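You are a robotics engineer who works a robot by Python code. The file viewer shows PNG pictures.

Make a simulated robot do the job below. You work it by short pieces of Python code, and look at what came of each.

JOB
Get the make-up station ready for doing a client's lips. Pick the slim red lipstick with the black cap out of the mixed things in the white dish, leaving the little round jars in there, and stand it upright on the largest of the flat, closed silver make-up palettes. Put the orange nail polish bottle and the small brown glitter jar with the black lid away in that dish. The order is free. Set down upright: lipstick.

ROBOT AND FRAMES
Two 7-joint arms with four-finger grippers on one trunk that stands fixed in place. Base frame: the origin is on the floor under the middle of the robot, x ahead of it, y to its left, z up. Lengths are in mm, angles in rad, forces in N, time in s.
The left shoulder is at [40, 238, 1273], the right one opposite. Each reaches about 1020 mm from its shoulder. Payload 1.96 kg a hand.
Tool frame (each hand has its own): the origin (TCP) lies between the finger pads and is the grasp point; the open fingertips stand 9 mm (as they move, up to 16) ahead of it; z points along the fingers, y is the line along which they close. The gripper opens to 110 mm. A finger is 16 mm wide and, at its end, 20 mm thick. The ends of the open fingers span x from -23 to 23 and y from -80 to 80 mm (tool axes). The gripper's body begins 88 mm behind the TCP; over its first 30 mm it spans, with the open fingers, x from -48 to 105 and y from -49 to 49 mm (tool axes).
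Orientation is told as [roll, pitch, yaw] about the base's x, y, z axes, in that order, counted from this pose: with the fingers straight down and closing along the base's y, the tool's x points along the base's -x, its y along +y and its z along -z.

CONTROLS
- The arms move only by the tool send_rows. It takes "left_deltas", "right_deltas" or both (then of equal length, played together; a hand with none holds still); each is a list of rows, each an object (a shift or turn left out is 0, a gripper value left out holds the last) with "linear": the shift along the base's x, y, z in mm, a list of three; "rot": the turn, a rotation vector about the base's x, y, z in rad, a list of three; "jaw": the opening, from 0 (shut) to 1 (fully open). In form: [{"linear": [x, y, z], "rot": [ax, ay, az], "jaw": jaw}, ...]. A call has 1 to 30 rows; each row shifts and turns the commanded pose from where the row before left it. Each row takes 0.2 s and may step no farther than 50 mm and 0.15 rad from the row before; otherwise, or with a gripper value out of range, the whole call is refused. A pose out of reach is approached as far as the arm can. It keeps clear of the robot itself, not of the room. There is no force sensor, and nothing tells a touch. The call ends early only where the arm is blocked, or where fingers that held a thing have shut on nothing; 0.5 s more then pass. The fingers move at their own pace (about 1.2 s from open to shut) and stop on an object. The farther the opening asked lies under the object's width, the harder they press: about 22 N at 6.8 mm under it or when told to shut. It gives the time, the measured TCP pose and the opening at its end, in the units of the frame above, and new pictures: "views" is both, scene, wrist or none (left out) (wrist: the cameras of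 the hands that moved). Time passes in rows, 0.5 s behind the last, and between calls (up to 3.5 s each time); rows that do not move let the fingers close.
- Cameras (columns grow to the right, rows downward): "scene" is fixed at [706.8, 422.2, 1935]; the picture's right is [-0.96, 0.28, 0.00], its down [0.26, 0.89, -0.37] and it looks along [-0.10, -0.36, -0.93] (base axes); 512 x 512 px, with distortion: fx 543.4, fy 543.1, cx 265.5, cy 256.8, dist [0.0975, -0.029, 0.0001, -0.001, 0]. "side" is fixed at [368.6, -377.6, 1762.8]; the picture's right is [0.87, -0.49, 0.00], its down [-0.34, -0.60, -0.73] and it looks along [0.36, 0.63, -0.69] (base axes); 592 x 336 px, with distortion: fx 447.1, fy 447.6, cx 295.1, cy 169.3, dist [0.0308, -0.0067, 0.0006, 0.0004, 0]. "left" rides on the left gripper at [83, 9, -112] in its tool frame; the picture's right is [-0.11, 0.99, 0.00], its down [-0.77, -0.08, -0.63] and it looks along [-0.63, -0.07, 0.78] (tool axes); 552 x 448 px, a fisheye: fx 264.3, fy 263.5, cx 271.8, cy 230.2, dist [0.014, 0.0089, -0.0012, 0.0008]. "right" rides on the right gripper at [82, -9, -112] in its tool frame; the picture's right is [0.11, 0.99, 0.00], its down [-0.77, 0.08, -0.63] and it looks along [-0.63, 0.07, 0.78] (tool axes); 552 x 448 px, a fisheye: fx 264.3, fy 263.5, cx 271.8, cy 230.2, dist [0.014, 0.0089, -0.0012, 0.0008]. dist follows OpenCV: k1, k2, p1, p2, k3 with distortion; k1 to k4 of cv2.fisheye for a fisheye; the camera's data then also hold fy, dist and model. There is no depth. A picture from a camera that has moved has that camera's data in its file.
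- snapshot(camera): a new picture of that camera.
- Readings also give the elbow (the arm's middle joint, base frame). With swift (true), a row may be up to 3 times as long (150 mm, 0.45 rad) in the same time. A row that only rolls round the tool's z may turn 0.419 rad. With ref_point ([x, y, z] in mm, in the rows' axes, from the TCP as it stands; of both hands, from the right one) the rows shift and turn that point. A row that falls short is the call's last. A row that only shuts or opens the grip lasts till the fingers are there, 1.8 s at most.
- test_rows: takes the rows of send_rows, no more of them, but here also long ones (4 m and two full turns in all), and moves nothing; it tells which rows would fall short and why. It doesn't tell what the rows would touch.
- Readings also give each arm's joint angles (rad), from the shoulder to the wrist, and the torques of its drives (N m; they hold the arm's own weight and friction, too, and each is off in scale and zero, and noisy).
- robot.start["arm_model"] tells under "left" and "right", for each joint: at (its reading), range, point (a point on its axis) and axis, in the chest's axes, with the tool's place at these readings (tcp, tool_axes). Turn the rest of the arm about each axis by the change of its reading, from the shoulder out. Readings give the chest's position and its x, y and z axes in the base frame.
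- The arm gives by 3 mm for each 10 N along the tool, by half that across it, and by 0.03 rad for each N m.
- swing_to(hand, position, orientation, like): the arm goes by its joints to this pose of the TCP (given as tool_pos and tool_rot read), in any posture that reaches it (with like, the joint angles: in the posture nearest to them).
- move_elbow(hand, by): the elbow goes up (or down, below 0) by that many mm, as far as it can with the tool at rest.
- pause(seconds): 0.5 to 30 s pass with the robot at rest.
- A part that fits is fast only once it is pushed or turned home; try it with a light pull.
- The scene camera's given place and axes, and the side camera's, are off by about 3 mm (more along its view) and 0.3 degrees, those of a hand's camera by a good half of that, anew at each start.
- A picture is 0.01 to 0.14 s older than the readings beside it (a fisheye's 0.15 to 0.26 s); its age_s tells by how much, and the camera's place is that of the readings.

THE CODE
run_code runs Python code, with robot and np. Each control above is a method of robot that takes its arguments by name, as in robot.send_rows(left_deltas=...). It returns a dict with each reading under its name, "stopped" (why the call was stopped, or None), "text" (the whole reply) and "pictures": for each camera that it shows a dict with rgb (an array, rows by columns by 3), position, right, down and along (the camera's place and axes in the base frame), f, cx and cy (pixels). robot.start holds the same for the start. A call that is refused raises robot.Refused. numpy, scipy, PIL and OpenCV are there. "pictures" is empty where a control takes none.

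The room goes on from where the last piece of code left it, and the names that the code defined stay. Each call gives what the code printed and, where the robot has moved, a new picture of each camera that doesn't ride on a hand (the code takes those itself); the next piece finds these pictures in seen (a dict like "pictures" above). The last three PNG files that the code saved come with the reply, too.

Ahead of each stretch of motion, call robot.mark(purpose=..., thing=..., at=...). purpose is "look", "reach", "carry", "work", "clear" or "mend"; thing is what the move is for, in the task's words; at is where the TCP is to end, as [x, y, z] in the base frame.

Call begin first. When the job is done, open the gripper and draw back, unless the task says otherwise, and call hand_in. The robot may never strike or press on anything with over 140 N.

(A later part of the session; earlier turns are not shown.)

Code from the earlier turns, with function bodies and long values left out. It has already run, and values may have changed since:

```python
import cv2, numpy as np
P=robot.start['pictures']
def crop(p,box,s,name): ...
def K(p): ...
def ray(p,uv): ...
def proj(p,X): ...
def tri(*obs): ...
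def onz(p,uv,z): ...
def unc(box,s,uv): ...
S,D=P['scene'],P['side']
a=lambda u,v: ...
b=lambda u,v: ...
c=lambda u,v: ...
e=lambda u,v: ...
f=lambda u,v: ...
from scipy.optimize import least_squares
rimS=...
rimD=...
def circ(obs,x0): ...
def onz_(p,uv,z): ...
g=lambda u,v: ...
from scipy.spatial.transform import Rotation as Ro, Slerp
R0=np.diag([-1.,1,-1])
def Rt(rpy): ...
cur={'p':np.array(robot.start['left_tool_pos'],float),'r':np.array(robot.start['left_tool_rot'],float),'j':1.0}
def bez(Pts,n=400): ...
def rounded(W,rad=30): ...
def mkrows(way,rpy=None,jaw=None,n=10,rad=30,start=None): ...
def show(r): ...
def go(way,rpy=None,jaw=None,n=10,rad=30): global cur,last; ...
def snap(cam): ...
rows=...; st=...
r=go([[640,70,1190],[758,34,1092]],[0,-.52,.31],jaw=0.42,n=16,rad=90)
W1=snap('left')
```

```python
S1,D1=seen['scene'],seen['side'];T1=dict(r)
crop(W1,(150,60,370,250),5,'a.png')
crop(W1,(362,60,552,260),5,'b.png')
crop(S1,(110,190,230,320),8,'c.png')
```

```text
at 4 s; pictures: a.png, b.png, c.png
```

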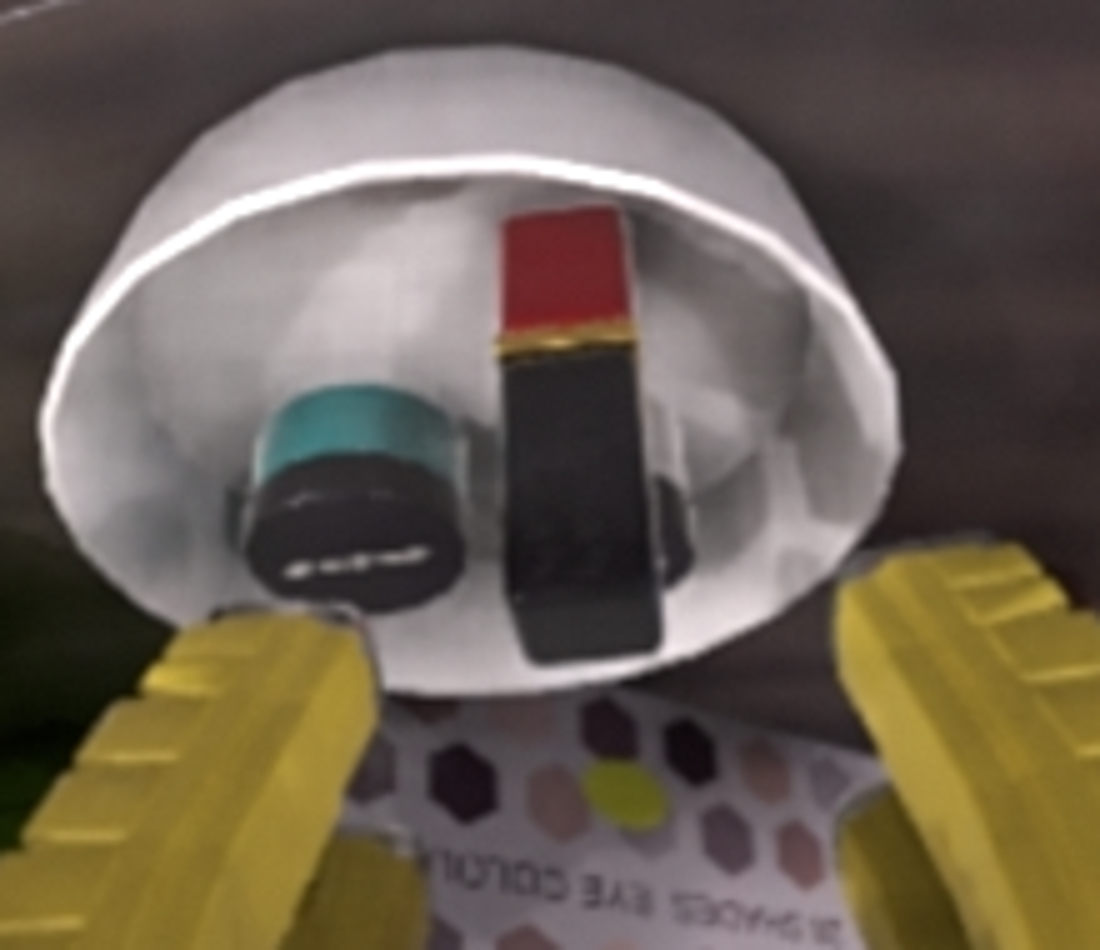

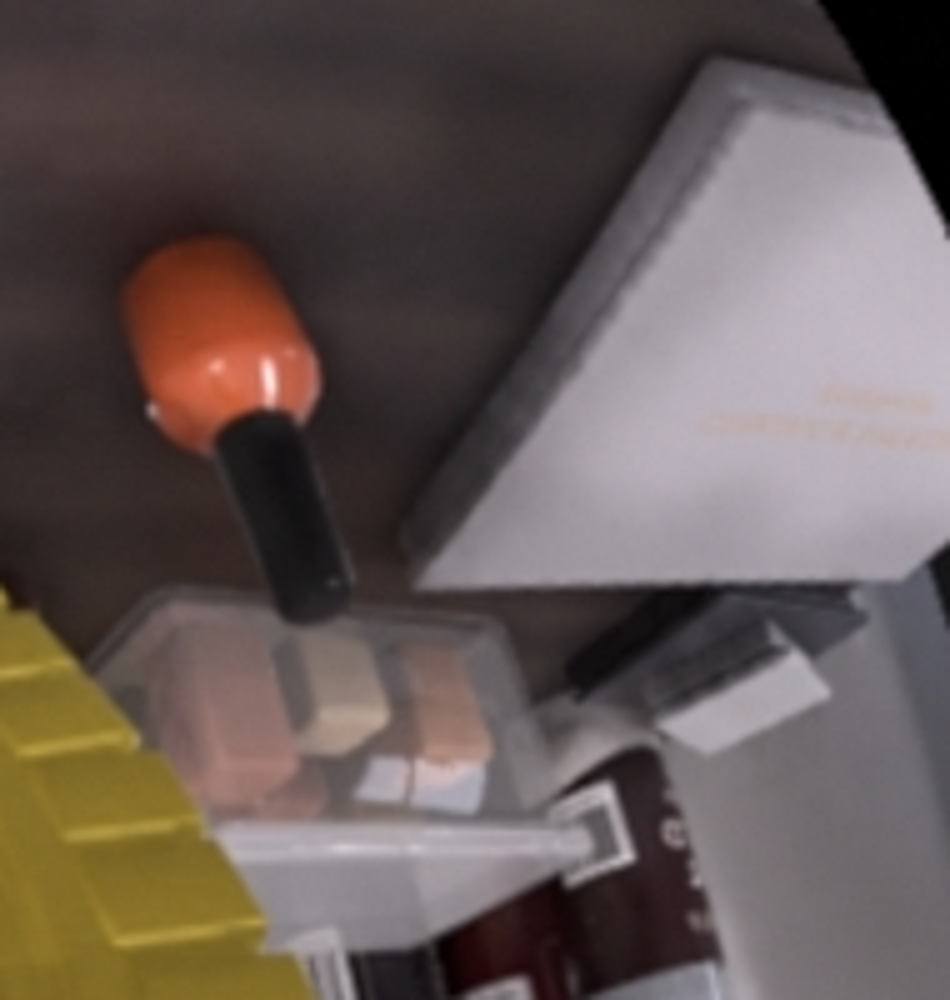

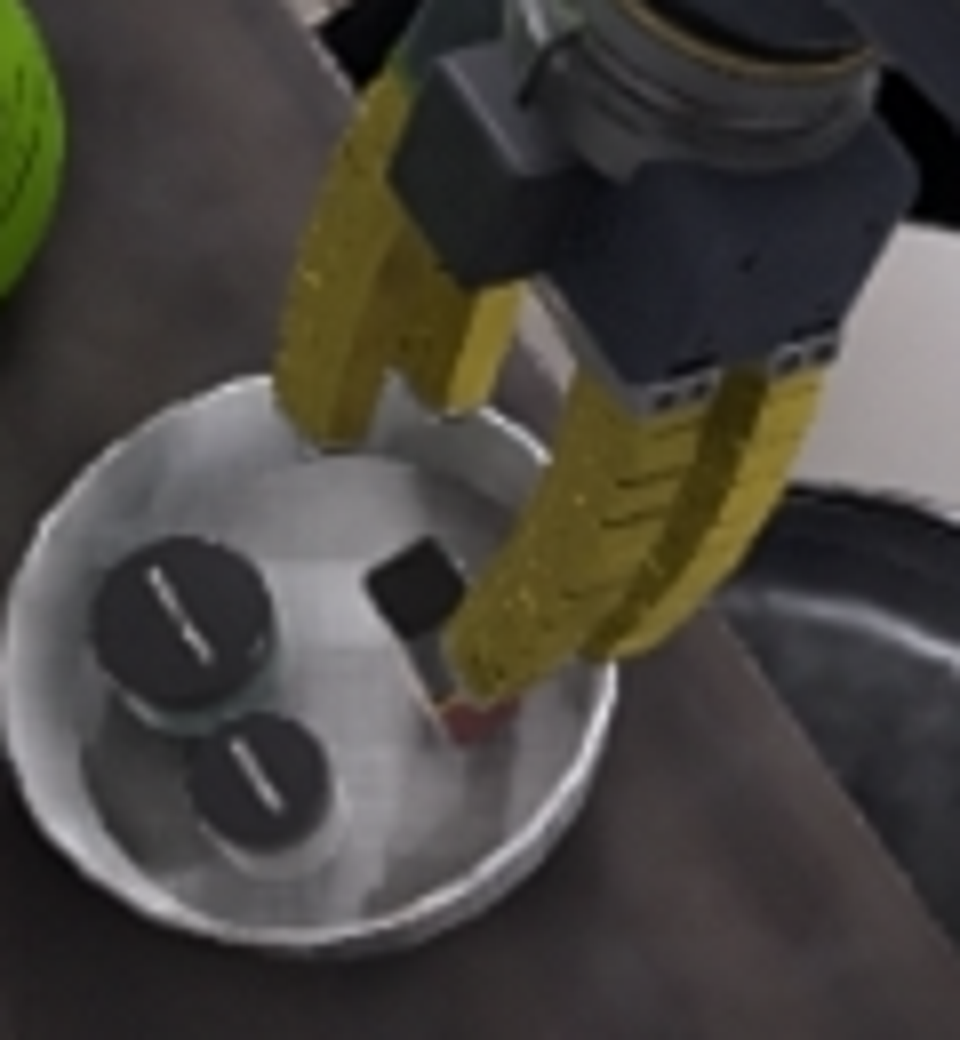

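```python
CAM={'S':(S,'S'),'D':(D,'D'),'W0':(P['left'],'L'),'R0':(P['right'],'R'),'W1':(W1,'L')}
def Z(name,box,s): return lambda u,v:(name,unc(box,s,(u,v)))
a=Z('S',(90,220),6);b=Z('D',(300,160),7);c=Z('D',(190,100),5);e=Z('S',(0,130),3);f=Z('D',(340,50),4);h=Z('S',(150,330),5)
w0=Z('W0',(0,0),2);r0=Z('R0',(0,0),2);w1a=Z('W1',(150,60),5);w1b=Z('W1',(362,60),5)
OBS={'lip':[a(434,260),b(495,515),w1a(588,624)],
'teal':[a(257,283),b(692,606),w1a(357,562),r0(515,629)],
'small':[a(315,403),b(575,508)],
'glit':[a(194,821),b(492,170)],
'pol':[a(592,652),b(208,273),w1b(316,598)],
'p1':[h(124,395),c(668,385),w1b(413,587),w0(535,613)],
'p2':[h(510,120),c(452,566),w1b(752,107),w0(496,526)],
'p3':[h(871,637),c(155,358),w0(699,486)],
'p4':[c(372,208),w1b(903,580),w0(706,586)],
'tc':[h(942,688),c(106,376)],
'dot':[e(255,567),b(787,325),w1a(624,795),r0(548,673)],
'b1':[e(421,741),c(803,345)],'b2':[e(259,808),c(940,270)],'b3':[e(333,1072),c(755,126)],
'b4':[e(508,995),c(625,192),w1b(595,840)],
's1':[h(160,856),c(557,190),w1b(657,725)],'s2':[h(330,840),c(466,212),w1b(785,648)],'s3':[c(432,147),w1b(830,692)],'s4':[c(523,127),w1b(710,753)],
'e1':[e(238,348),f(388,638)],'e2':[e(177,344),f(455,634)],'e3':[e(148,712),f(263,378)],'e4':[e(83,706),f(320,372)],'e5':[e(304,430),f(340,798)],'e6':[e(230,753),f(228,538)]}
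def adj(p,x):
    A=np.stack([p['right'],p['down'],p['along']],1);B=A@Ro.from_rotvec(x[3:]).as_matrix()
    q=dict(p);q['position']=np.array(p['position'])+A@x[:3];q['right'],q['down'],q['along']=B.T;return q
def BA():
    global CC,PT,MO
    mounts=['S','D','L','R'];views=[k for k in CAM if CAM[k][1] in 'LR'];names=list(OBS)
    sig={'S':[3,3,5]+[.0052]*3,'D':[3,3,5]+[.0052]*3,'L':[1.6,1.6,2.5]+[.003]*3,'R':[1.6,1.6,2.5]+[.003]*3};sv=np.array([.6]*3+[.003]*3)
    X0=np.array([tri(*[(CAM[k][0],uv) for k,uv in OBS[n]])[0] for n in names])
    def unpack(x):
        mo={m:x[6*i:6*i+6]*sig[m] for i,m in enumerate(mounts)}
        cc={k:adj(p,mo[m]+(x[24+6*views.index(k):30+6*views.index(k)]*sv if k in views else 0)) for k,(p,m) in CAM.items()}
        return mo,cc,X0+x[24+6*len(views):].reshape(-1,3)
    def res(x):
        mo,cc,X=unpack(x);out=[x[:24+6*len(views)]]
        for n,Xi in zip(names,X):
            for k,uv in OBS[n]: out.append((proj(cc[k],Xi)[0]-uv)/(.5 if k in('S','D') else .7))
        return np.concatenate(out)
    s=least_squares(res,np.zeros(24+6*len(views)+3*len(names)),loss='soft_l1',f_scale=2)
    MO,CC,X=unpack(s.x);PT=dict(zip(names,X))
    for m in MO: print(m,MO[m][:3].round(1),MO[m][3:].round(4))
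    for n in names: print(n,PT[n].round(1),[round(float(np.linalg.norm(proj(CC[k],PT[n])[0]-uv)),1) for k,uv in OBS[n]])
BA()
def oz(o,z): return onz(CC[o[0]],o[1],z)
def intool(p,T,uv,x):
    R=Rt(T['left_tool_rot']);o,d=ray(p,uv);o=R.T@(o-np.array(T['left_tool_pos']));d=R.T@d
    return (o+d*(x-o[0])/d[0]).round(1)
for q in [(335,625),(378,680),(215,620),(280,760),(880,560),(838,600),(1010,545),(930,760)]:
    print(q,intool(W1,T1,w1a(*q)[1],23),intool(W1,T1,w1a(*q)[1],7),intool(CC['W1'],T1,w1a(*q)[1],23),intool(CC['W1'],T1,w1a(*q)[1],7))
```

```text
S [ 1.9 -1.9 -2.8] [0.0065 0.0033 0.006 ]
D [ 0.7 -0.4 -1.3] [-0.0007  0.0006 -0.0033]
L [-0.1 -1.2  0. ] [0.0001 0.     0.0008]
R [ 0.2  0.9 -0.5] [-0.002   0.0004 -0.0003]
lip [ 775.9   35.2 1059.6] [0.1, 0.2, 0.1]
teal [ 832.5    6.7 1013.5] [0.3, 0.2, 0.4, 0.8]
small [ 823.1   50.9 1016.2] [0.1, 0.1]
glit [ 877.   168.1 1031.4] [0.1, 0.2]
pol [ 759.6  159.4 1050.7] [0.4, 0.3, 0.3]
p1 [816.  269.8 997.2] [0.4, 0.2, 0.4, 0.4]
p2 [668.4 219.  996.7] [0.2, 0.1, 0.1, 0.6]
p3 [602.9 411.6 994.8] [0.1, 0.6, 0.7]
p4 [749.1 461.4 998.3] [0.3, 0.0, 0.5]
tc [583.5 432.3 975.5] [0.0, 0.0]
dot [ 929.6   78.8 1013.7] [0.3, 0.0, 0.4, 0.3]
b1 [ 851.6  214.5 1053. ] [0.0, 0.0]
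b2 [ 937.5  224.2 1054.9] [0.1, 0.1]
b3 [ 921.7  359.4 1056.3] [0.2, 0.3]
b4 [ 834.8  350.2 1054. ] [0.7, 0.8, 0.4]
s1 [ 832.5  407.5 1014.8] [0.3, 0.3, 0.4]
s2 [ 782.9  418.3 1011.3] [0.1, 0.3, 0.3]
s3 [ 792.5  473.  1014.2] [0.3, 0.4]
s4 [ 842.4  463.5 1014.9] [0.1, 0.1]
e1 [ 893.8  -10.1 1111.1] [0.3, 0.3]
e2 [ 925.2  -22.8 1109.3] [0.2, 0.2]
e3 [ 968.   173.6 1109.2] [0.0, 0.0]
e4 [ 997.7  161.2 1110.1] [0.2, 0.4]
e5 [894.5 -11.1 983. ] [0.3, 0.3]
e6 [967.8 172.5 981.8] [0.0, 0.0]
(335, 625) [ 23.  -24.9  -0.5] [  7.  -33.9  30. ] [ 23.  -25.3   3.2] [  7.  -34.3  33.9]
(378, 680) [ 23.  -18.8 -12.1] [  7.  -26.2  15.2] [ 23.  -19.   -8.6] [  7.  -26.4  18.8]
(215, 620) [ 23.  -38.6   3.9] [  7.  -51.4  35.6] [ 23.  -39.4   7.8] [  7.  -52.1  39.6]
(280, 760) [ 23.  -25.6 -23.5] [  7.  -34.9   0.7] [ 23.  -26.1 -20.4] [  7.  -35.3   4. ]
(880, 560) [23.  28.6  2.5] [ 7.  34.1 33.8] [23.  29.5  6.2] [ 7.  35.  37.6]
(838, 600) [23.  23.3 -5.1] [ 7.  27.4 24.2] [23.  24.  -1.5] [ 7.  28.2 27.8]
(1010, 545) [23.  42.2  4.1] [ 7.  51.4 35.8] [23.  43.3  7.8] [ 7.  52.6 39.6]
(930, 760) [ 23.   26.7 -31.4] [ 7.  31.7 -9.4] [ 23.   27.4 -28.6] [ 7.  32.5 -6.4]
at 4 s; pictures: none, as the robot has not moved
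```

```python
LEV=[['p1','p2','p3','p4'],['b1','b2','b3','b4'],['e1','e2','e3','e4'],['e5','e6','tc'],['s1','s2','s3','s4']]
def BA(quiet=False):
    global CC,PT,MO
    mounts=['S','D','L','R'];views=[k for k in CAM if CAM[k][1] in 'LR'];names=list(OBS)
    sig={'S':[3,3,5]+[.0052]*3,'D':[3,3,5]+[.0052]*3,'L':[1.6,1.6,2.5]+[.003]*3,'R':[1.6,1.6,2.5]+[.003]*3};sv=np.array([.6]*3+[.003]*3)
    X0=np.array([tri(*[(CAM[k][0],uv) for k,uv in OBS[n]])[0] for n in names])
    def unpack(x):
        mo={m:x[6*i:6*i+6]*sig[m] for i,m in enumerate(mounts)}
        cc={k:adj(p,mo[m]+(x[24+6*views.index(k):30+6*views.index(k)]*sv if k in views else 0)) for k,(p,m) in CAM.items()}
        return mo,cc,X0+x[24+6*len(views):].reshape(-1,3)
    def res(x):
        mo,cc,X=unpack(x);out=[x[:24+6*len(views)]]
        for n,Xi in zip(names,X):
            for k,uv in OBS[n]: out.append((proj(cc[k],Xi)[0]-uv)/(.4 if k in('S','D') else .6))
        for G in LEV:
            z=np.array([X[names.index(n),2] for n in G]);out.append((z-z.mean())/.4)
        return np.concatenate(out)
    s=least_squares(res,np.zeros(24+6*len(views)+3*len(names)),loss='soft_l1',f_scale=2)
    MO,CC,X=unpack(s.x);PT=dict(zip(names,X))
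    for m in MO: print(m,MO[m][:3].round(1),MO[m][3:].round(4))
    for n in names: print(n,PT[n].round(1),[round(float(np.linalg.norm(proj(CC[k],PT[n])[0]-uv)),1) for k,uv in OBS[n]])
BA()
zt=PT['lip'][2]
print('top',[oz(w1a(*q),zt) for q in [(510,595),(657,585),(663,655),(530,665)]])
def onplane(p,uv,X,n):
    o,d=ray(p,uv);return (o+d*((np.array(X)-o)@n)/(d@n)).round(1)
for yaw in (.25,.31,.37):
    n=np.array([np.cos(yaw),np.sin(yaw),0])
    print(yaw,[onplane(CC['W1'],w1a(*q)[1],PT['lip']-8.7*n,n) for q in [(501,217),(622,204),(498,347),(636,331)]])
print('rim',circ([(CC['S'],a(*p)[1]) for p in rimS]+[(CC['D'],b(*p)[1]) for p in rimD]+[(CC['W1'],w1a(*p)[1]) for p in [(47,420),(130,272),(370,166),(520,163),(660,190),(850,310),(897,440),(500,692)]],[810,30,1020,65]))
```

```text
S [ 1.7 -3.4 -2. ] [0.0051 0.0042 0.0042]
D [ 1.8 -1.2 -2.3] [-0.0016 -0.0014  0.0008]
L [ 0.3 -1.5 -0.6] [0.0012 0.     0.0013]
R [ 0.3  0.8 -0.3] [-0.0014  0.0006 -0.0004]
lip [ 775.    35.4 1059. ] [0.1, 0.3, 0.1]
teal [ 831.6    6.9 1012.5] [0.3, 0.2, 0.5, 0.8]
small [ 822.2   51.1 1015.2] [0.0, 0.0]
glit [ 876.   168.2 1030.5] [0.1, 0.1]
pol [ 758.6  159.5 1050.3] [0.4, 0.4, 0.3]
p1 [814.9 270.  996.8] [0.3, 0.2, 0.4, 0.3]
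p2 [667.2 219.1 996.8] [0.3, 0.1, 0.1, 0.8]
p3 [601.6 411.4 996.8] [0.0, 0.4, 1.2]
p4 [748.8 463.1 997. ] [0.2, 0.4, 0.7]
tc [582.4 431.9 979.7] [0.2, 0.7]
dot [ 928.7   78.9 1012.5] [0.3, 0.1, 0.4, 0.4]
b1 [ 850.3  214.6 1053.6] [0.2, 0.3]
b2 [ 936.7  224.2 1053.8] [0.0, 0.1]
b3 [ 921.1  359.6 1053.9] [0.2, 0.5]
b4 [ 833.7  350.2 1053.7] [0.7, 0.9, 0.4]
s1 [ 831.5  407.7 1013.4] [0.3, 0.5, 0.5]
s2 [ 781.5  418.  1012.8] [0.2, 0.1, 1.4]
s3 [ 792.2  474.8 1013.1] [0.2, 0.4]
s4 [ 842.7  466.  1013.2] [0.1, 0.3]
e1 [ 893.5  -10.3 1108.7] [0.4, 0.4]
e2 [ 924.4  -22.8 1108.4] [0.2, 0.4]
e3 [ 967.1  173.6 1108.5] [0.1, 0.2]
e4 [ 997.   161.2 1108.6] [0.3, 0.5]
e5 [894.  -11.1 980. ] [0.3, 0.4]
e6 [967.  172.6 979.9] [0.0, 0.1]
top [array([ 769.5,   24.5, 1059. ]), array([ 765. ,   42.1, 1059. ]), array([ 781.8,   47.2, 1059. ]), array([ 786.6,   29.8, 1059. ])]
0.25 [array([769. ,  23.9, 989. ]), array([764.4,  41.9, 987.9]), array([ 769.1,   23.4, 1017.2]), array([ 764.3,   42.2, 1016. ])]
0.31 [array([769.5,  24. , 988.3]), array([763.8,  41.8, 988.5]), array([ 769.7,   23.4, 1016.7]), array([ 763.8,   42. , 1016.5])]
0.37 [array([770.1,  24.1, 987.7]), array([763.3,  41.6, 989.2]), array([ 770.3,   23.5, 1016.1]), array([ 763.2,   41.8, 1017.1])]
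rim (array([ 804.4,   24. , 1016.6,   68.7]), np.float64(1.9))
at 4 s; pictures: none, as the robot has not moved
```

```python
cur['p']=cur['p']+np.array([0,-1.0,0.7])
robot.mark(purpose='reach',thing='red lipstick with the black cap',at=[787.5,39.5,1039.5])
r=go([[787.5,39.5,1039.5]],[0,-.52,.305],n=6)
W2=snap('left');T2=dict(r);crop(W2,(150,60,400,280),4,'a.png')
print(proj(adj(W2,MO['L']),[PT['lip']]))
```

```text
{'stopped': None, 'clock': 5.3, 'left_tool_pos': [787.3, 38.5, 1039.8], 'left_tool_rot': [0.0, -0.521, 0.308], 'left_grip_width': 48.0, 'left_elbow': [476.2, 284.0, 1275.8], 'left_joint angles': [1.585, 0.176, -1.702, 1.229, -2.522, 1.628, -2.187], 'left_joint torques': [35.89, 0.42, 11.53, 0.16, -0.4, -0.13, -0.12]}
[[273.57540304 246.58112603]]
at 5 s; pictures: scene, side, a.png
```

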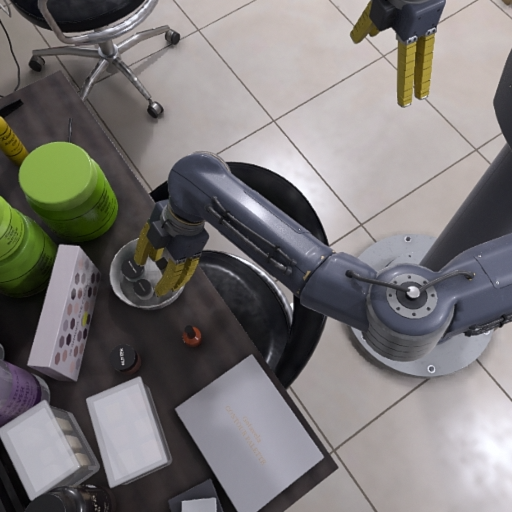

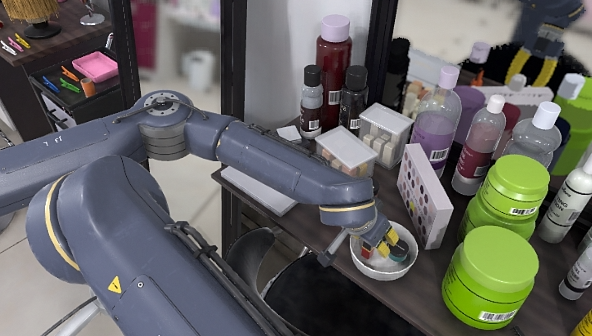

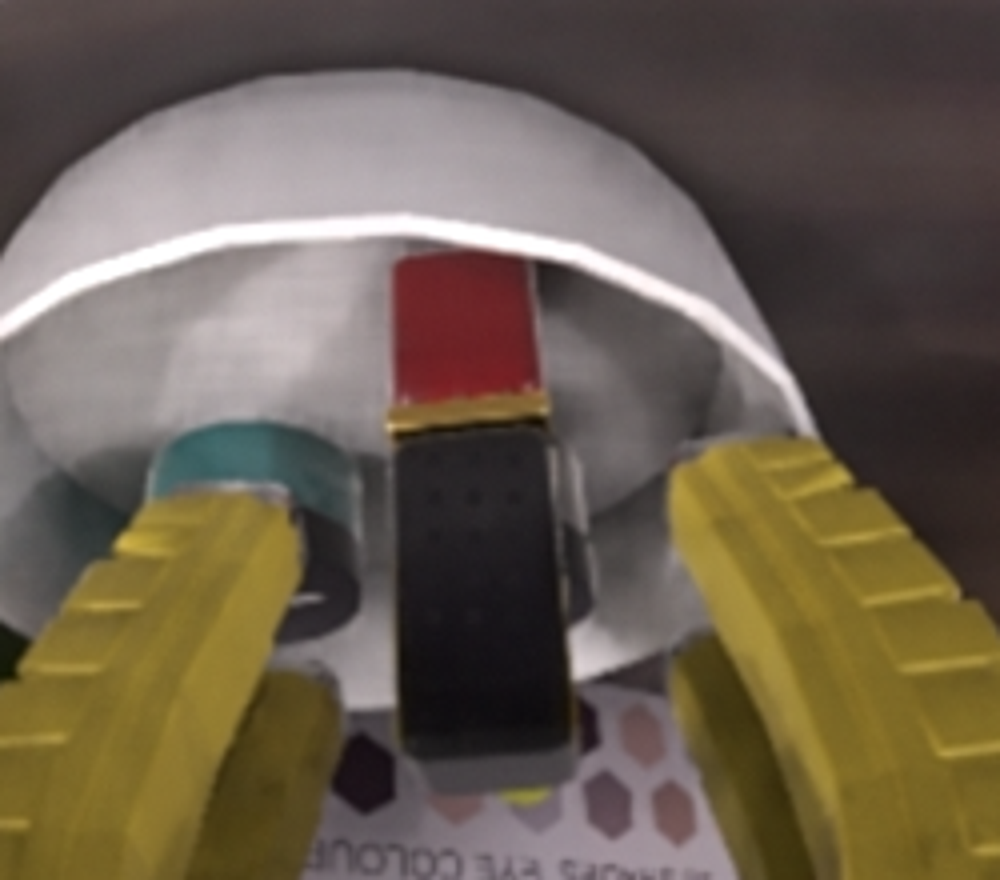

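```python
def grip(j,extra=1):
    global last
    last=robot.send_rows(left_deltas=[{'jaw':j}]+[{}]*extra);cur['j']=j;show(last);return last
r=grip(0.11,0)
W3=snap('left');T3=dict(r);crop(W3,(150,60,400,280),4,'a.png');crop(snap('side'),(330,190,430,290),8,'b.png')
```

```text
{'stopped': None, 'clock': 6.3, 'left_tool_pos': [787.1, 38.7, 1040.3], 'left_tool_rot': [-0.002, -0.521, 0.308], 'left_grip_width': 19.4, 'left_elbow': [476.2, 284.0, 1275.8], 'left_joint angles': [1.585, 0.176, -1.702, 1.229, -2.522, 1.63, -2.187], 'left_joint torques': [35.54, -1.23, 11.76, 0.43, -0.28, -0.18, -0.14]}
at 6 s; pictures: scene, side, a.png, b.png
```

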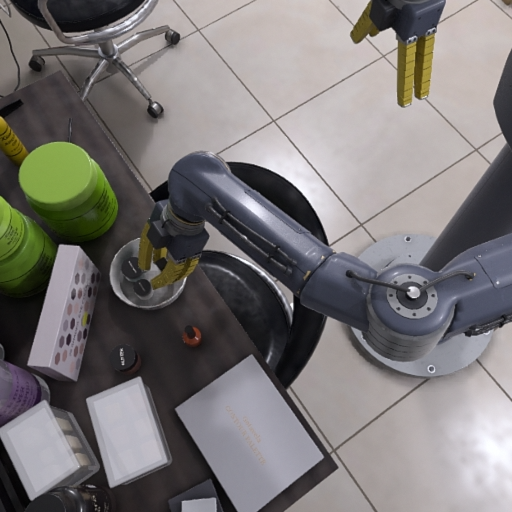

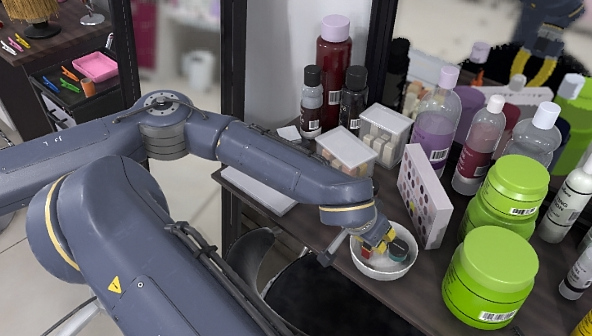

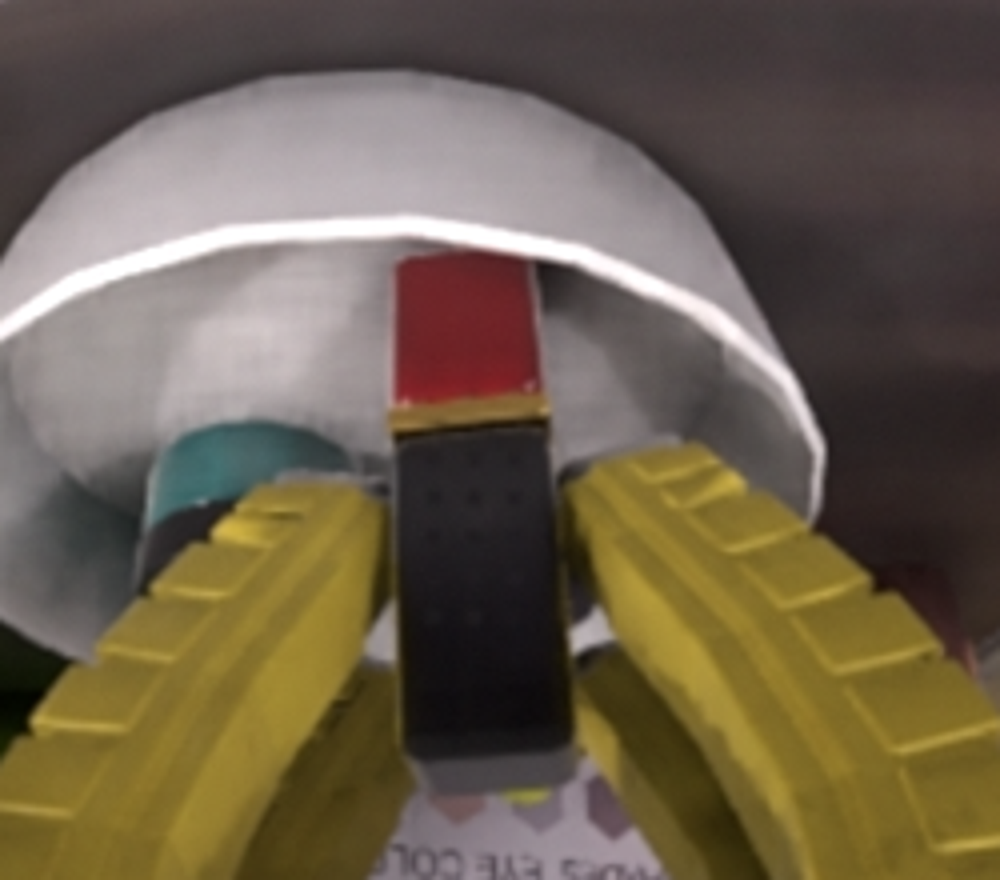

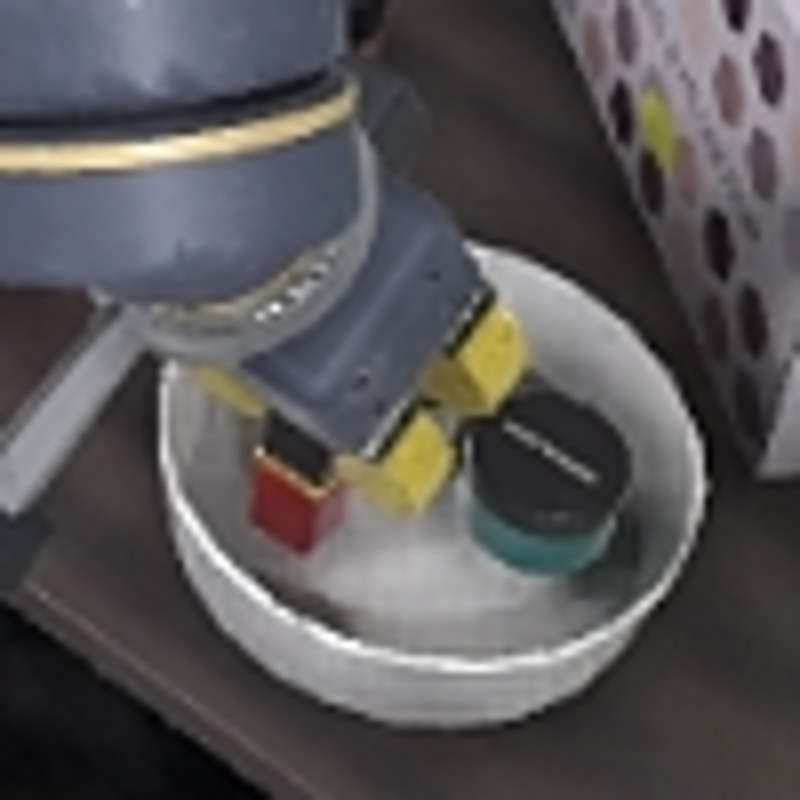

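```python
robot.mark(purpose='carry',thing='red lipstick, to the largest silver palette',at=[720,340,1050])
r=go([[787.5,39.5,1135],[720,340,1135],[720,340,1063]],n=17,rad=50)
W4=snap('left');T4=dict(r);crop(W4,(0,0,552,448),2,'a.png');crop(W4,(150,60,400,280),4,'b.png');D4=snap('side');crop(D4,(220,120,330,230),8,'c.png')
```

```text
{'stopped': None, 'clock': 10.1, 'left_tool_pos': [721.3, 340.2, 1062.7], 'left_tool_rot': [0.004, -0.519, 0.304], 'left_grip_width': 19.3, 'left_elbow': [367.3, 542.4, 1290.7], 'left_joint angles': [1.639, 0.826, -1.705, 1.686, -2.48, 1.541, -2.342], 'left_joint torques': [28.82, -1.54, 13.22, -0.35, -0.33, -0.3, -0.18]}
at 10 s; pictures: scene, side, a.png, b.png, c.png
```

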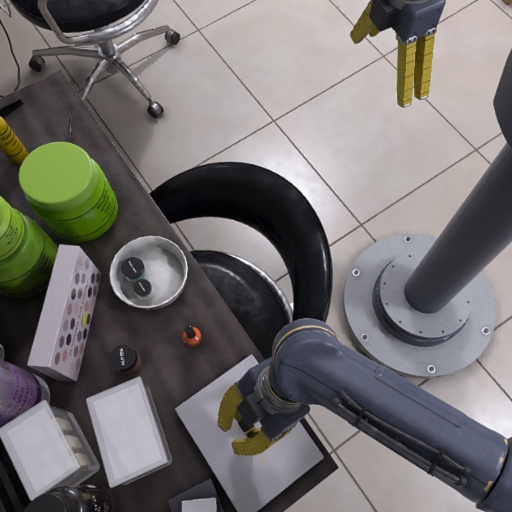

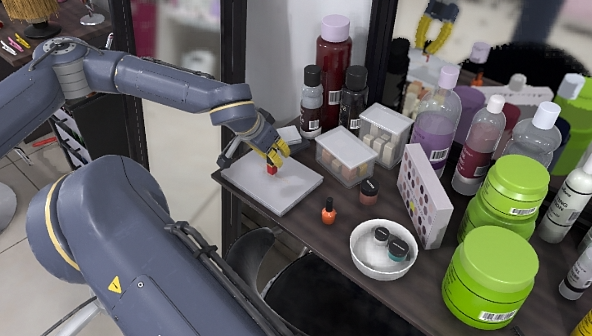

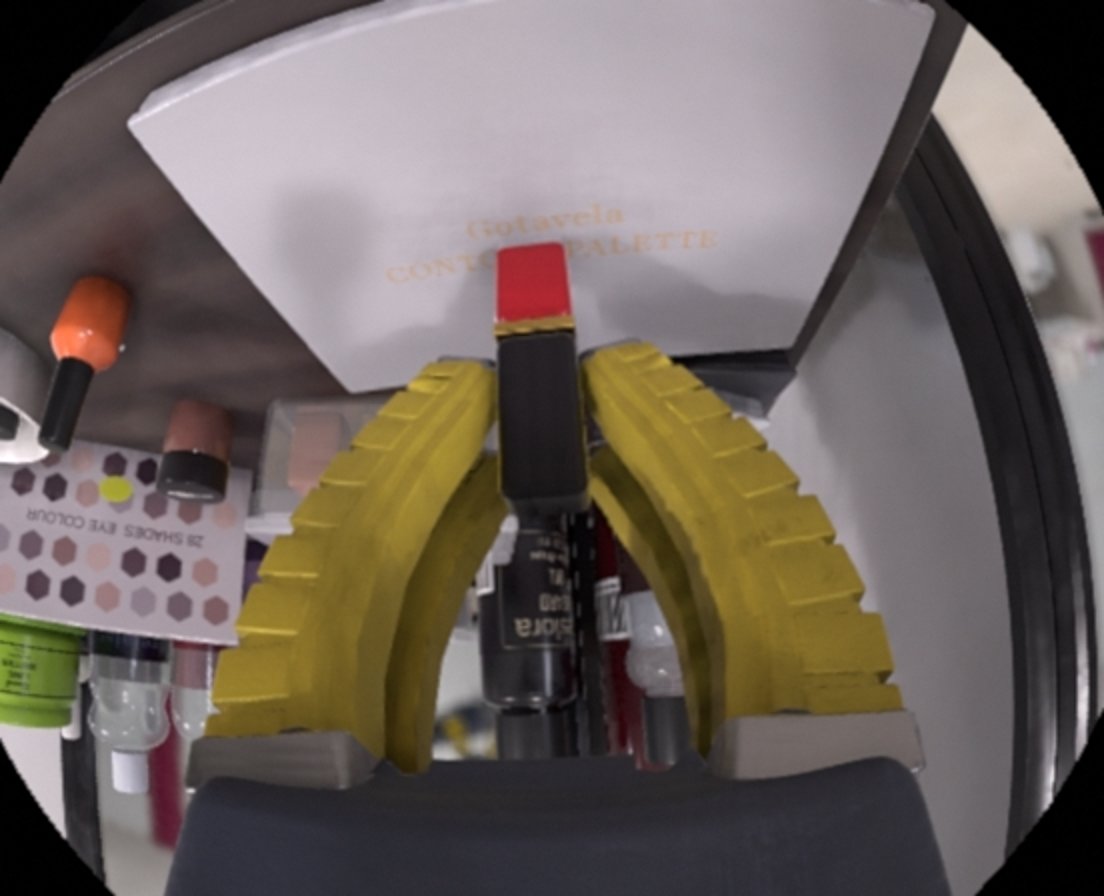

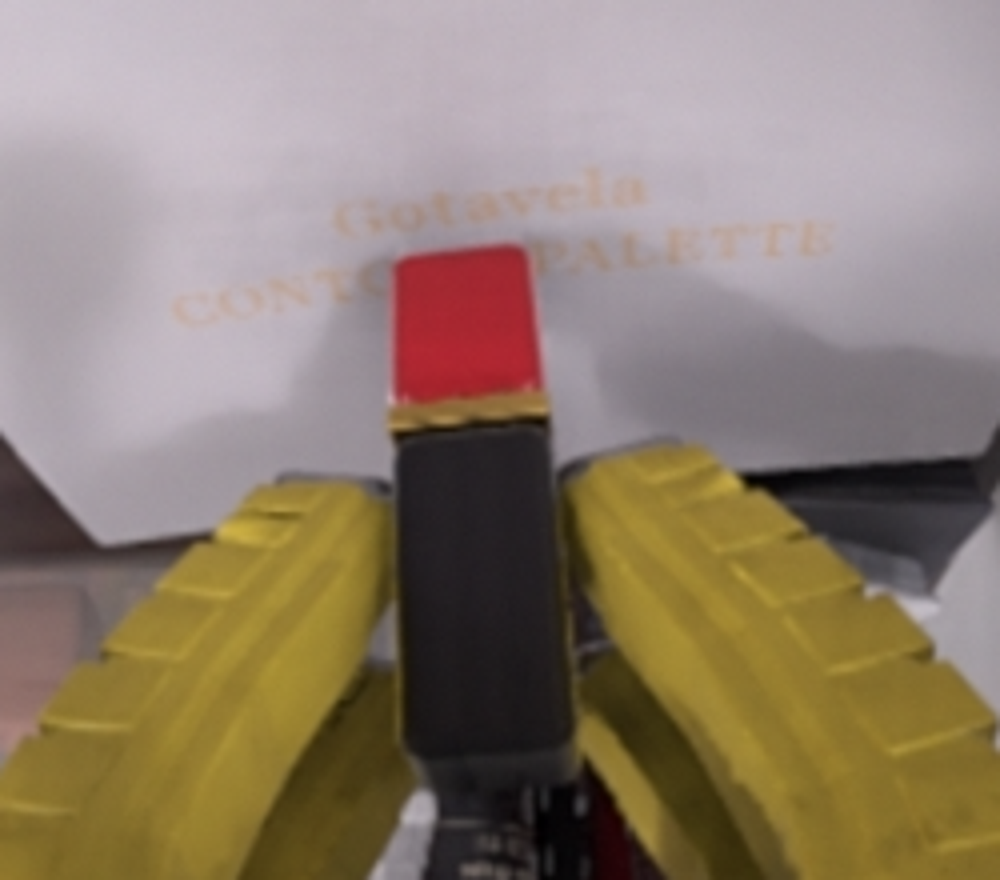

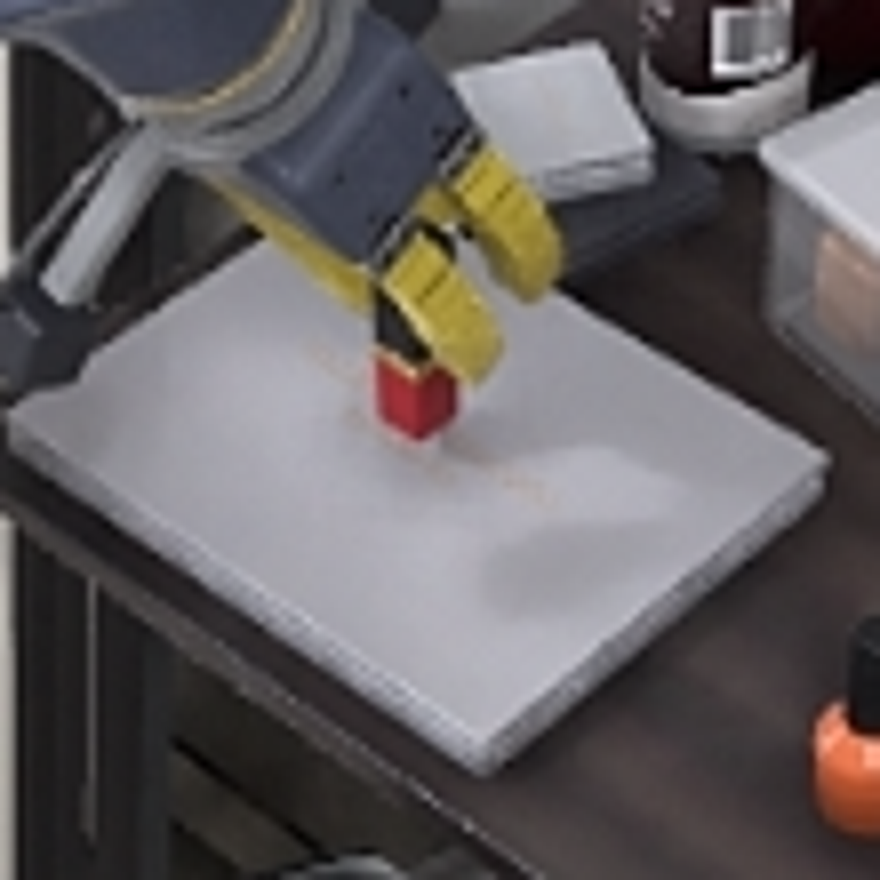

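```python
CAM['W4']=(W4,'L');CAM['W2']=(W2,'L')
w4=Z('W4',(0,0),2);w4b=Z('W4',(150,60),4);w2=Z('W2',(150,60),4);d4=Z('D',(220,120),8)
OBS['p2'].append(w4(128,123));OBS['p1'].append(w4b(102,547));OBS['p4'].append(w4b(983,455));OBS['p3'].append(w4(934,15))
OBS['pol'].append(w4(53,444));OBS['dot'].append(w4(116,489));OBS['glit'].append(w4(191,493));OBS['e3'].append(w4(241,641))
OBS['lip'].append(w2(490,768))
OBS['bandL']=[w1a(497,347),w2(388,421),b(487,640)];OBS['bandR']=[w1a(636,331),w2(550,402),b(436,606)]
BA()
print('bottom corner',tri((CC['W4'],w4b(393,260)[1]),(CC['D'],d4(418,443)[1])),tri((CC['W4'],w4b(528,241)[1]),(CC['D'],d4(377,416)[1])))
n=np.array([np.cos(.305),np.sin(.305),0]);dT=np.array(T4['left_tool_pos'])-np.array(T3['left_tool_pos'])
print([onplane(CC['W4'],w4b(*q)[1],PT['lip']+dT-9.3*n,n) for q in [(393,260),(460,248),(528,241),(388,421),(550,402)]])
```

```text
S [ 1.9 -2.2 -5.3] [0.006  0.0041 0.0045]
D [ 1.8 -1.7 -4.6] [-0.0019 -0.0013  0.0003]
L [ 0.1 -2.1 -0.7] [0.0011 0.0003 0.0001]
R [ 0.3  0.8 -0.4] [-0.0015  0.0005 -0.0003]
lip [ 775.5   35.  1059.1] [0.4, 0.3, 0.5, 0.6]
teal [ 832.5    6.7 1012.1] [0.3, 0.2, 0.6, 0.7]
small [ 823.    51.1 1014.5] [0.0, 0.0]
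glit [ 877.2  168.7 1029.4] [0.1, 0.2, 0.2]
pol [ 759.3  160.  1049.6] [0.4, 0.4, 0.3, 0.1]
p1 [815.9 270.7 995.8] [0.3, 0.3, 0.5, 0.3, 0.4]
p2 [667.4 220.  995.5] [0.4, 0.1, 0.1, 0.6, 0.3]
p3 [601.8 412.9 995.7] [0.1, 0.4, 1.3, 0.1]
p4 [749.1 463.8 995.8] [0.1, 0.5, 0.8, 0.3]
tc [582.4 433.3 978.9] [0.2, 0.8]
dot [ 929.8   79.  1012.4] [0.4, 0.2, 0.5, 0.4, 0.3]
b1 [ 851.3  215.3 1052.9] [0.2, 0.3]
b2 [ 938.  225. 1053.] [0.1, 0.1]
b3 [ 922.4  360.8 1053.1] [0.2, 0.5]
b4 [ 834.6  351.5 1053. ] [0.7, 1.0, 0.4]
s1 [ 832.5  409.2 1012.4] [0.3, 0.5, 0.6]
s2 [ 782.2  419.5 1011.8] [0.2, 0.1, 1.4]
s3 [ 792.9  476.3 1012.1] [0.2, 0.3]
s4 [ 843.6  467.5 1012.2] [0.1, 0.4]
e1 [ 894.7  -10.4 1108.3] [0.5, 0.5]
e2 [ 925.7  -23.  1108. ] [0.2, 0.3]
e3 [ 968.6  174.4 1108. ] [0.1, 0.3, 0.6]
e4 [ 998.6  161.7 1108.1] [0.3, 0.5]
e5 [895.2 -11.3 979.2] [0.3, 0.5]
e6 [968.4 173.1 979.1] [0.1, 0.1]
bandL [ 769.3   22.9 1017.1] [0.1, 0.1, 0.2]
bandR [ 764.9   42.3 1015.2] [0.4, 0.4, 0.3]
bottom corner (array([ 701.2,  324.5, 1010.8]), [0.0, 0.0]) (array([ 696.4,  342.9, 1009. ]), [0.0, 0.0])
[array([ 703.6,  324.9, 1008.4]), array([ 700.7,  334.1, 1007.5]), array([ 697.8,  343.3, 1007.5]), array([ 703.9,  324.1, 1037.2]), array([ 697.6,  343.9, 1036.7])]
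at 10 s; pictures: none, as the robot has not moved
```

```python
r=go([[720,340,1049.5]],n=5)
W5=snap('left');T5=dict(r);crop(W5,(150,60,400,280),4,'b.png');D5=snap('side');crop(D5,(220,120,330,230),8,'c.png')
```

```text
{'stopped': None, 'clock': 11.2, 'left_tool_pos': [722.3, 339.0, 1050.5], 'left_tool_rot': [0.002, -0.516, 0.306], 'left_grip_width': 19.3, 'left_elbow': [364.2, 539.2, 1284.9], 'left_joint angles': [1.62, 0.824, -1.709, 1.681, -2.489, 1.525, -2.328], 'left_joint torques': [27.82, -1.54, 13.08, 1.55, -0.18, -0.19, -0.18]}
at 11 s; pictures: scene, side, b.png, c.png
```

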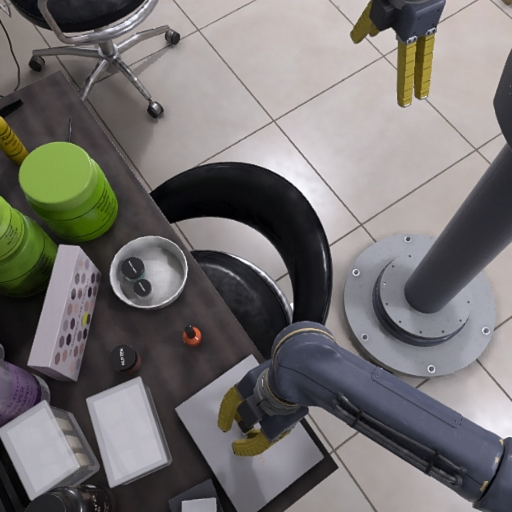

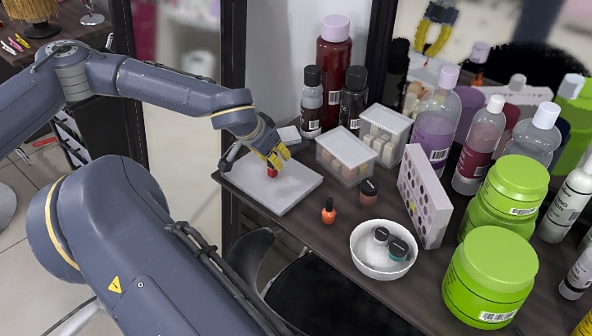

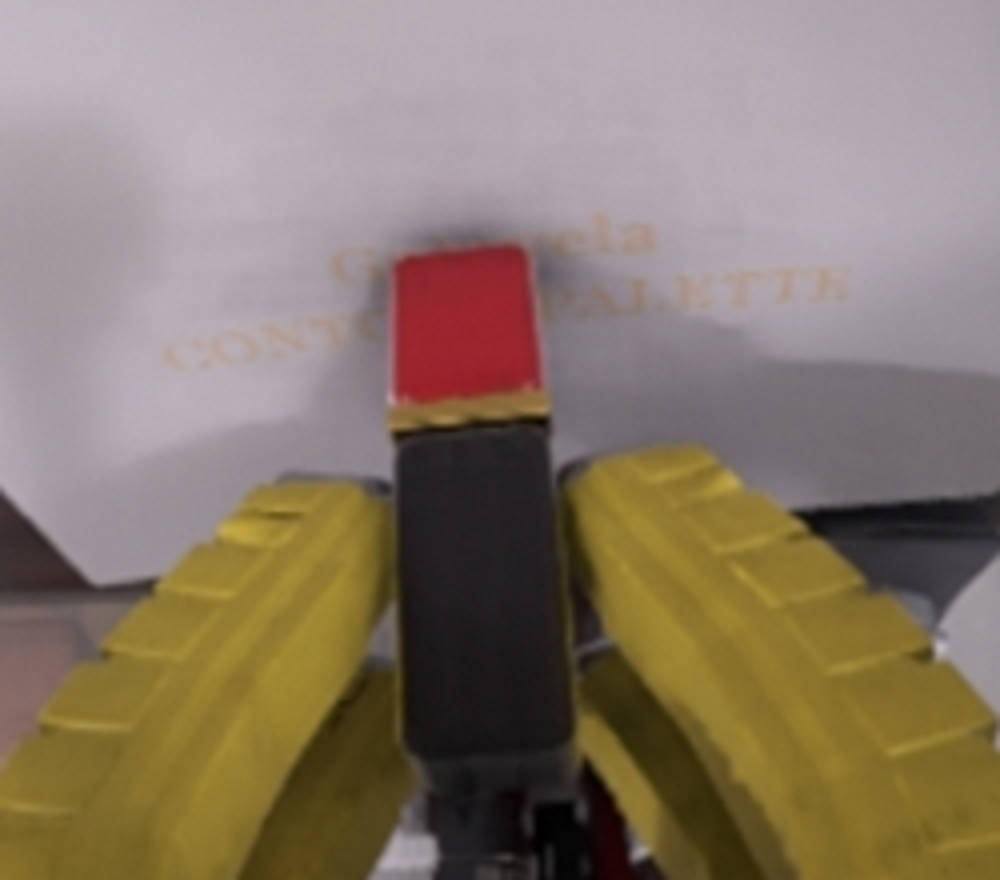

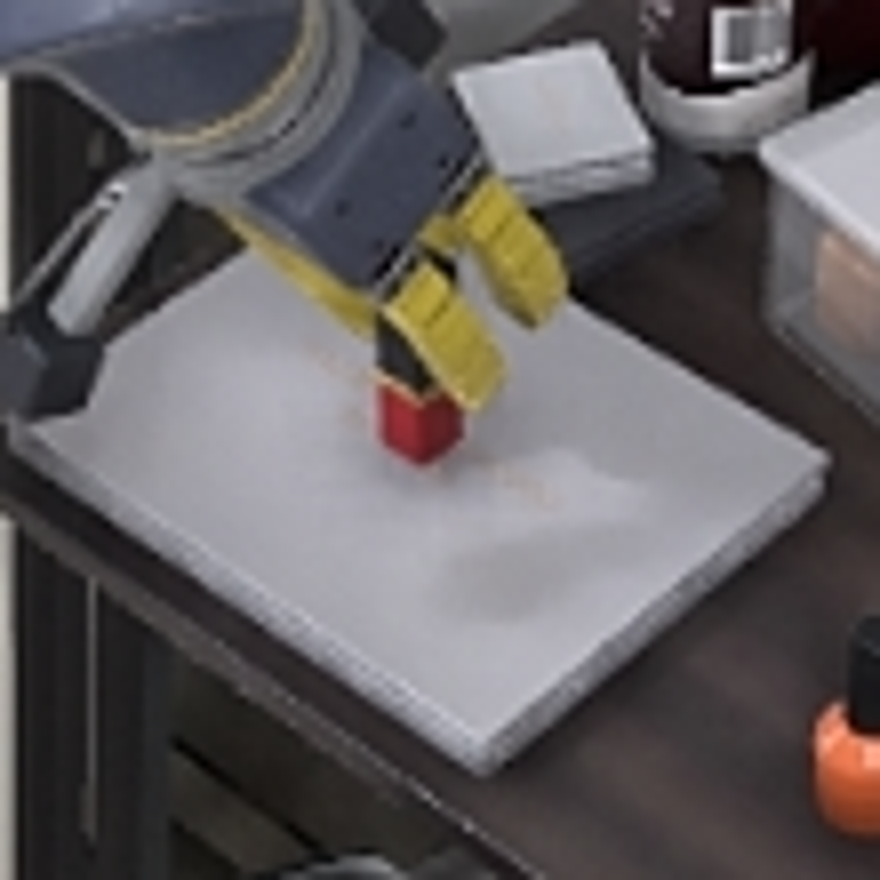

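```python
w1=Z('W1',(0,0),2)
outR=[(706,339),(728,362),(745,372),(783,421),(830,490),(868,567),(895,622),(903,690),(905,715)]
outL=[(372,372),(357,390),(344,402),(308,452),(265,533),(240,585),(224,635),(208,690),(205,742)]
inR=[(650,343),(636,355),(637,385),(660,440),(700,520),(728,600),(735,690)]
inL=[(435,367),(450,385),(440,430),(400,520),(382,600),(378,700)]
for L_,x in((outR,23),(outL,23),(inR,7),(inL,7)):
    print([tuple(float(v) for v in intool(CC['W1'],T1,w1(*q)[1],x)[1:]) for q in L_])
print('closed')
for L_,x in(([(660,345),(703,385),(768,440),(822,500),(852,550),(885,620),(900,690)],23),([(425,365),(392,397),(350,445),(292,517),(260,565),(238,620),(212,690)],23),([(583,365),(600,352),(478,365),(494,375)],23)):
    print([tuple(float(v) for v in intool(CC['W4'],T4,w4(*q)[1],x)[1:]) for q in L_])
crop(W4,(0,120,160,280),6,'a.png')
crop(seen['scene'],(100,225,200,325),9,'b.png');crop(seen['side'],(340,205,430,295),10,'c.png')
```

```text
[(44.6, 9.1), (46.7, -3.7), (49.4, -8.9), (51.1, -29.1), (52.5, -50.3), (51.9, -67.9), (52.0, -78.3), (48.7, -88.7), (47.6, -92.1)]
[(-43.6, 8.4), (-45.2, -0.5), (-47.1, -5.7), (-49.7, -25.6), (-50.1, -50.3), (-50.3, -62.9), (-49.0, -73.4), (-47.9, -83.6), (-45.0, -92.0)]
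[(35.2, 40.4), (29.5, 32.8), (27.1, 14.9), (28.9, -11.3), (32.5, -38.9), (33.4, -59.1), (30.7, -76.7)]
[(-34.6, 37.7), (-27.5, 24.7), (-26.8, 1.1), (-30.9, -32.2), (-30.2, -54.0), (-26.8, -75.2)]
closed
[(32.4, 11.5), (38.6, -9.9), (46.9, -32.1), (51.3, -50.3), (52.1, -62.4), (52.1, -76.4), (49.8, -87.8)]
[(-30.5, 12.5), (-36.2, -2.8), (-41.8, -21.8), (-48.0, -44.3), (-50.3, -56.8), (-49.9, -69.3), (-49.5, -83.0)]
[(11.6, 3.6), (16.4, 9.9), (-15.4, 9.0), (-10.7, 2.7)]
at 11 s; pictures: a.png, b.png, c.png
```

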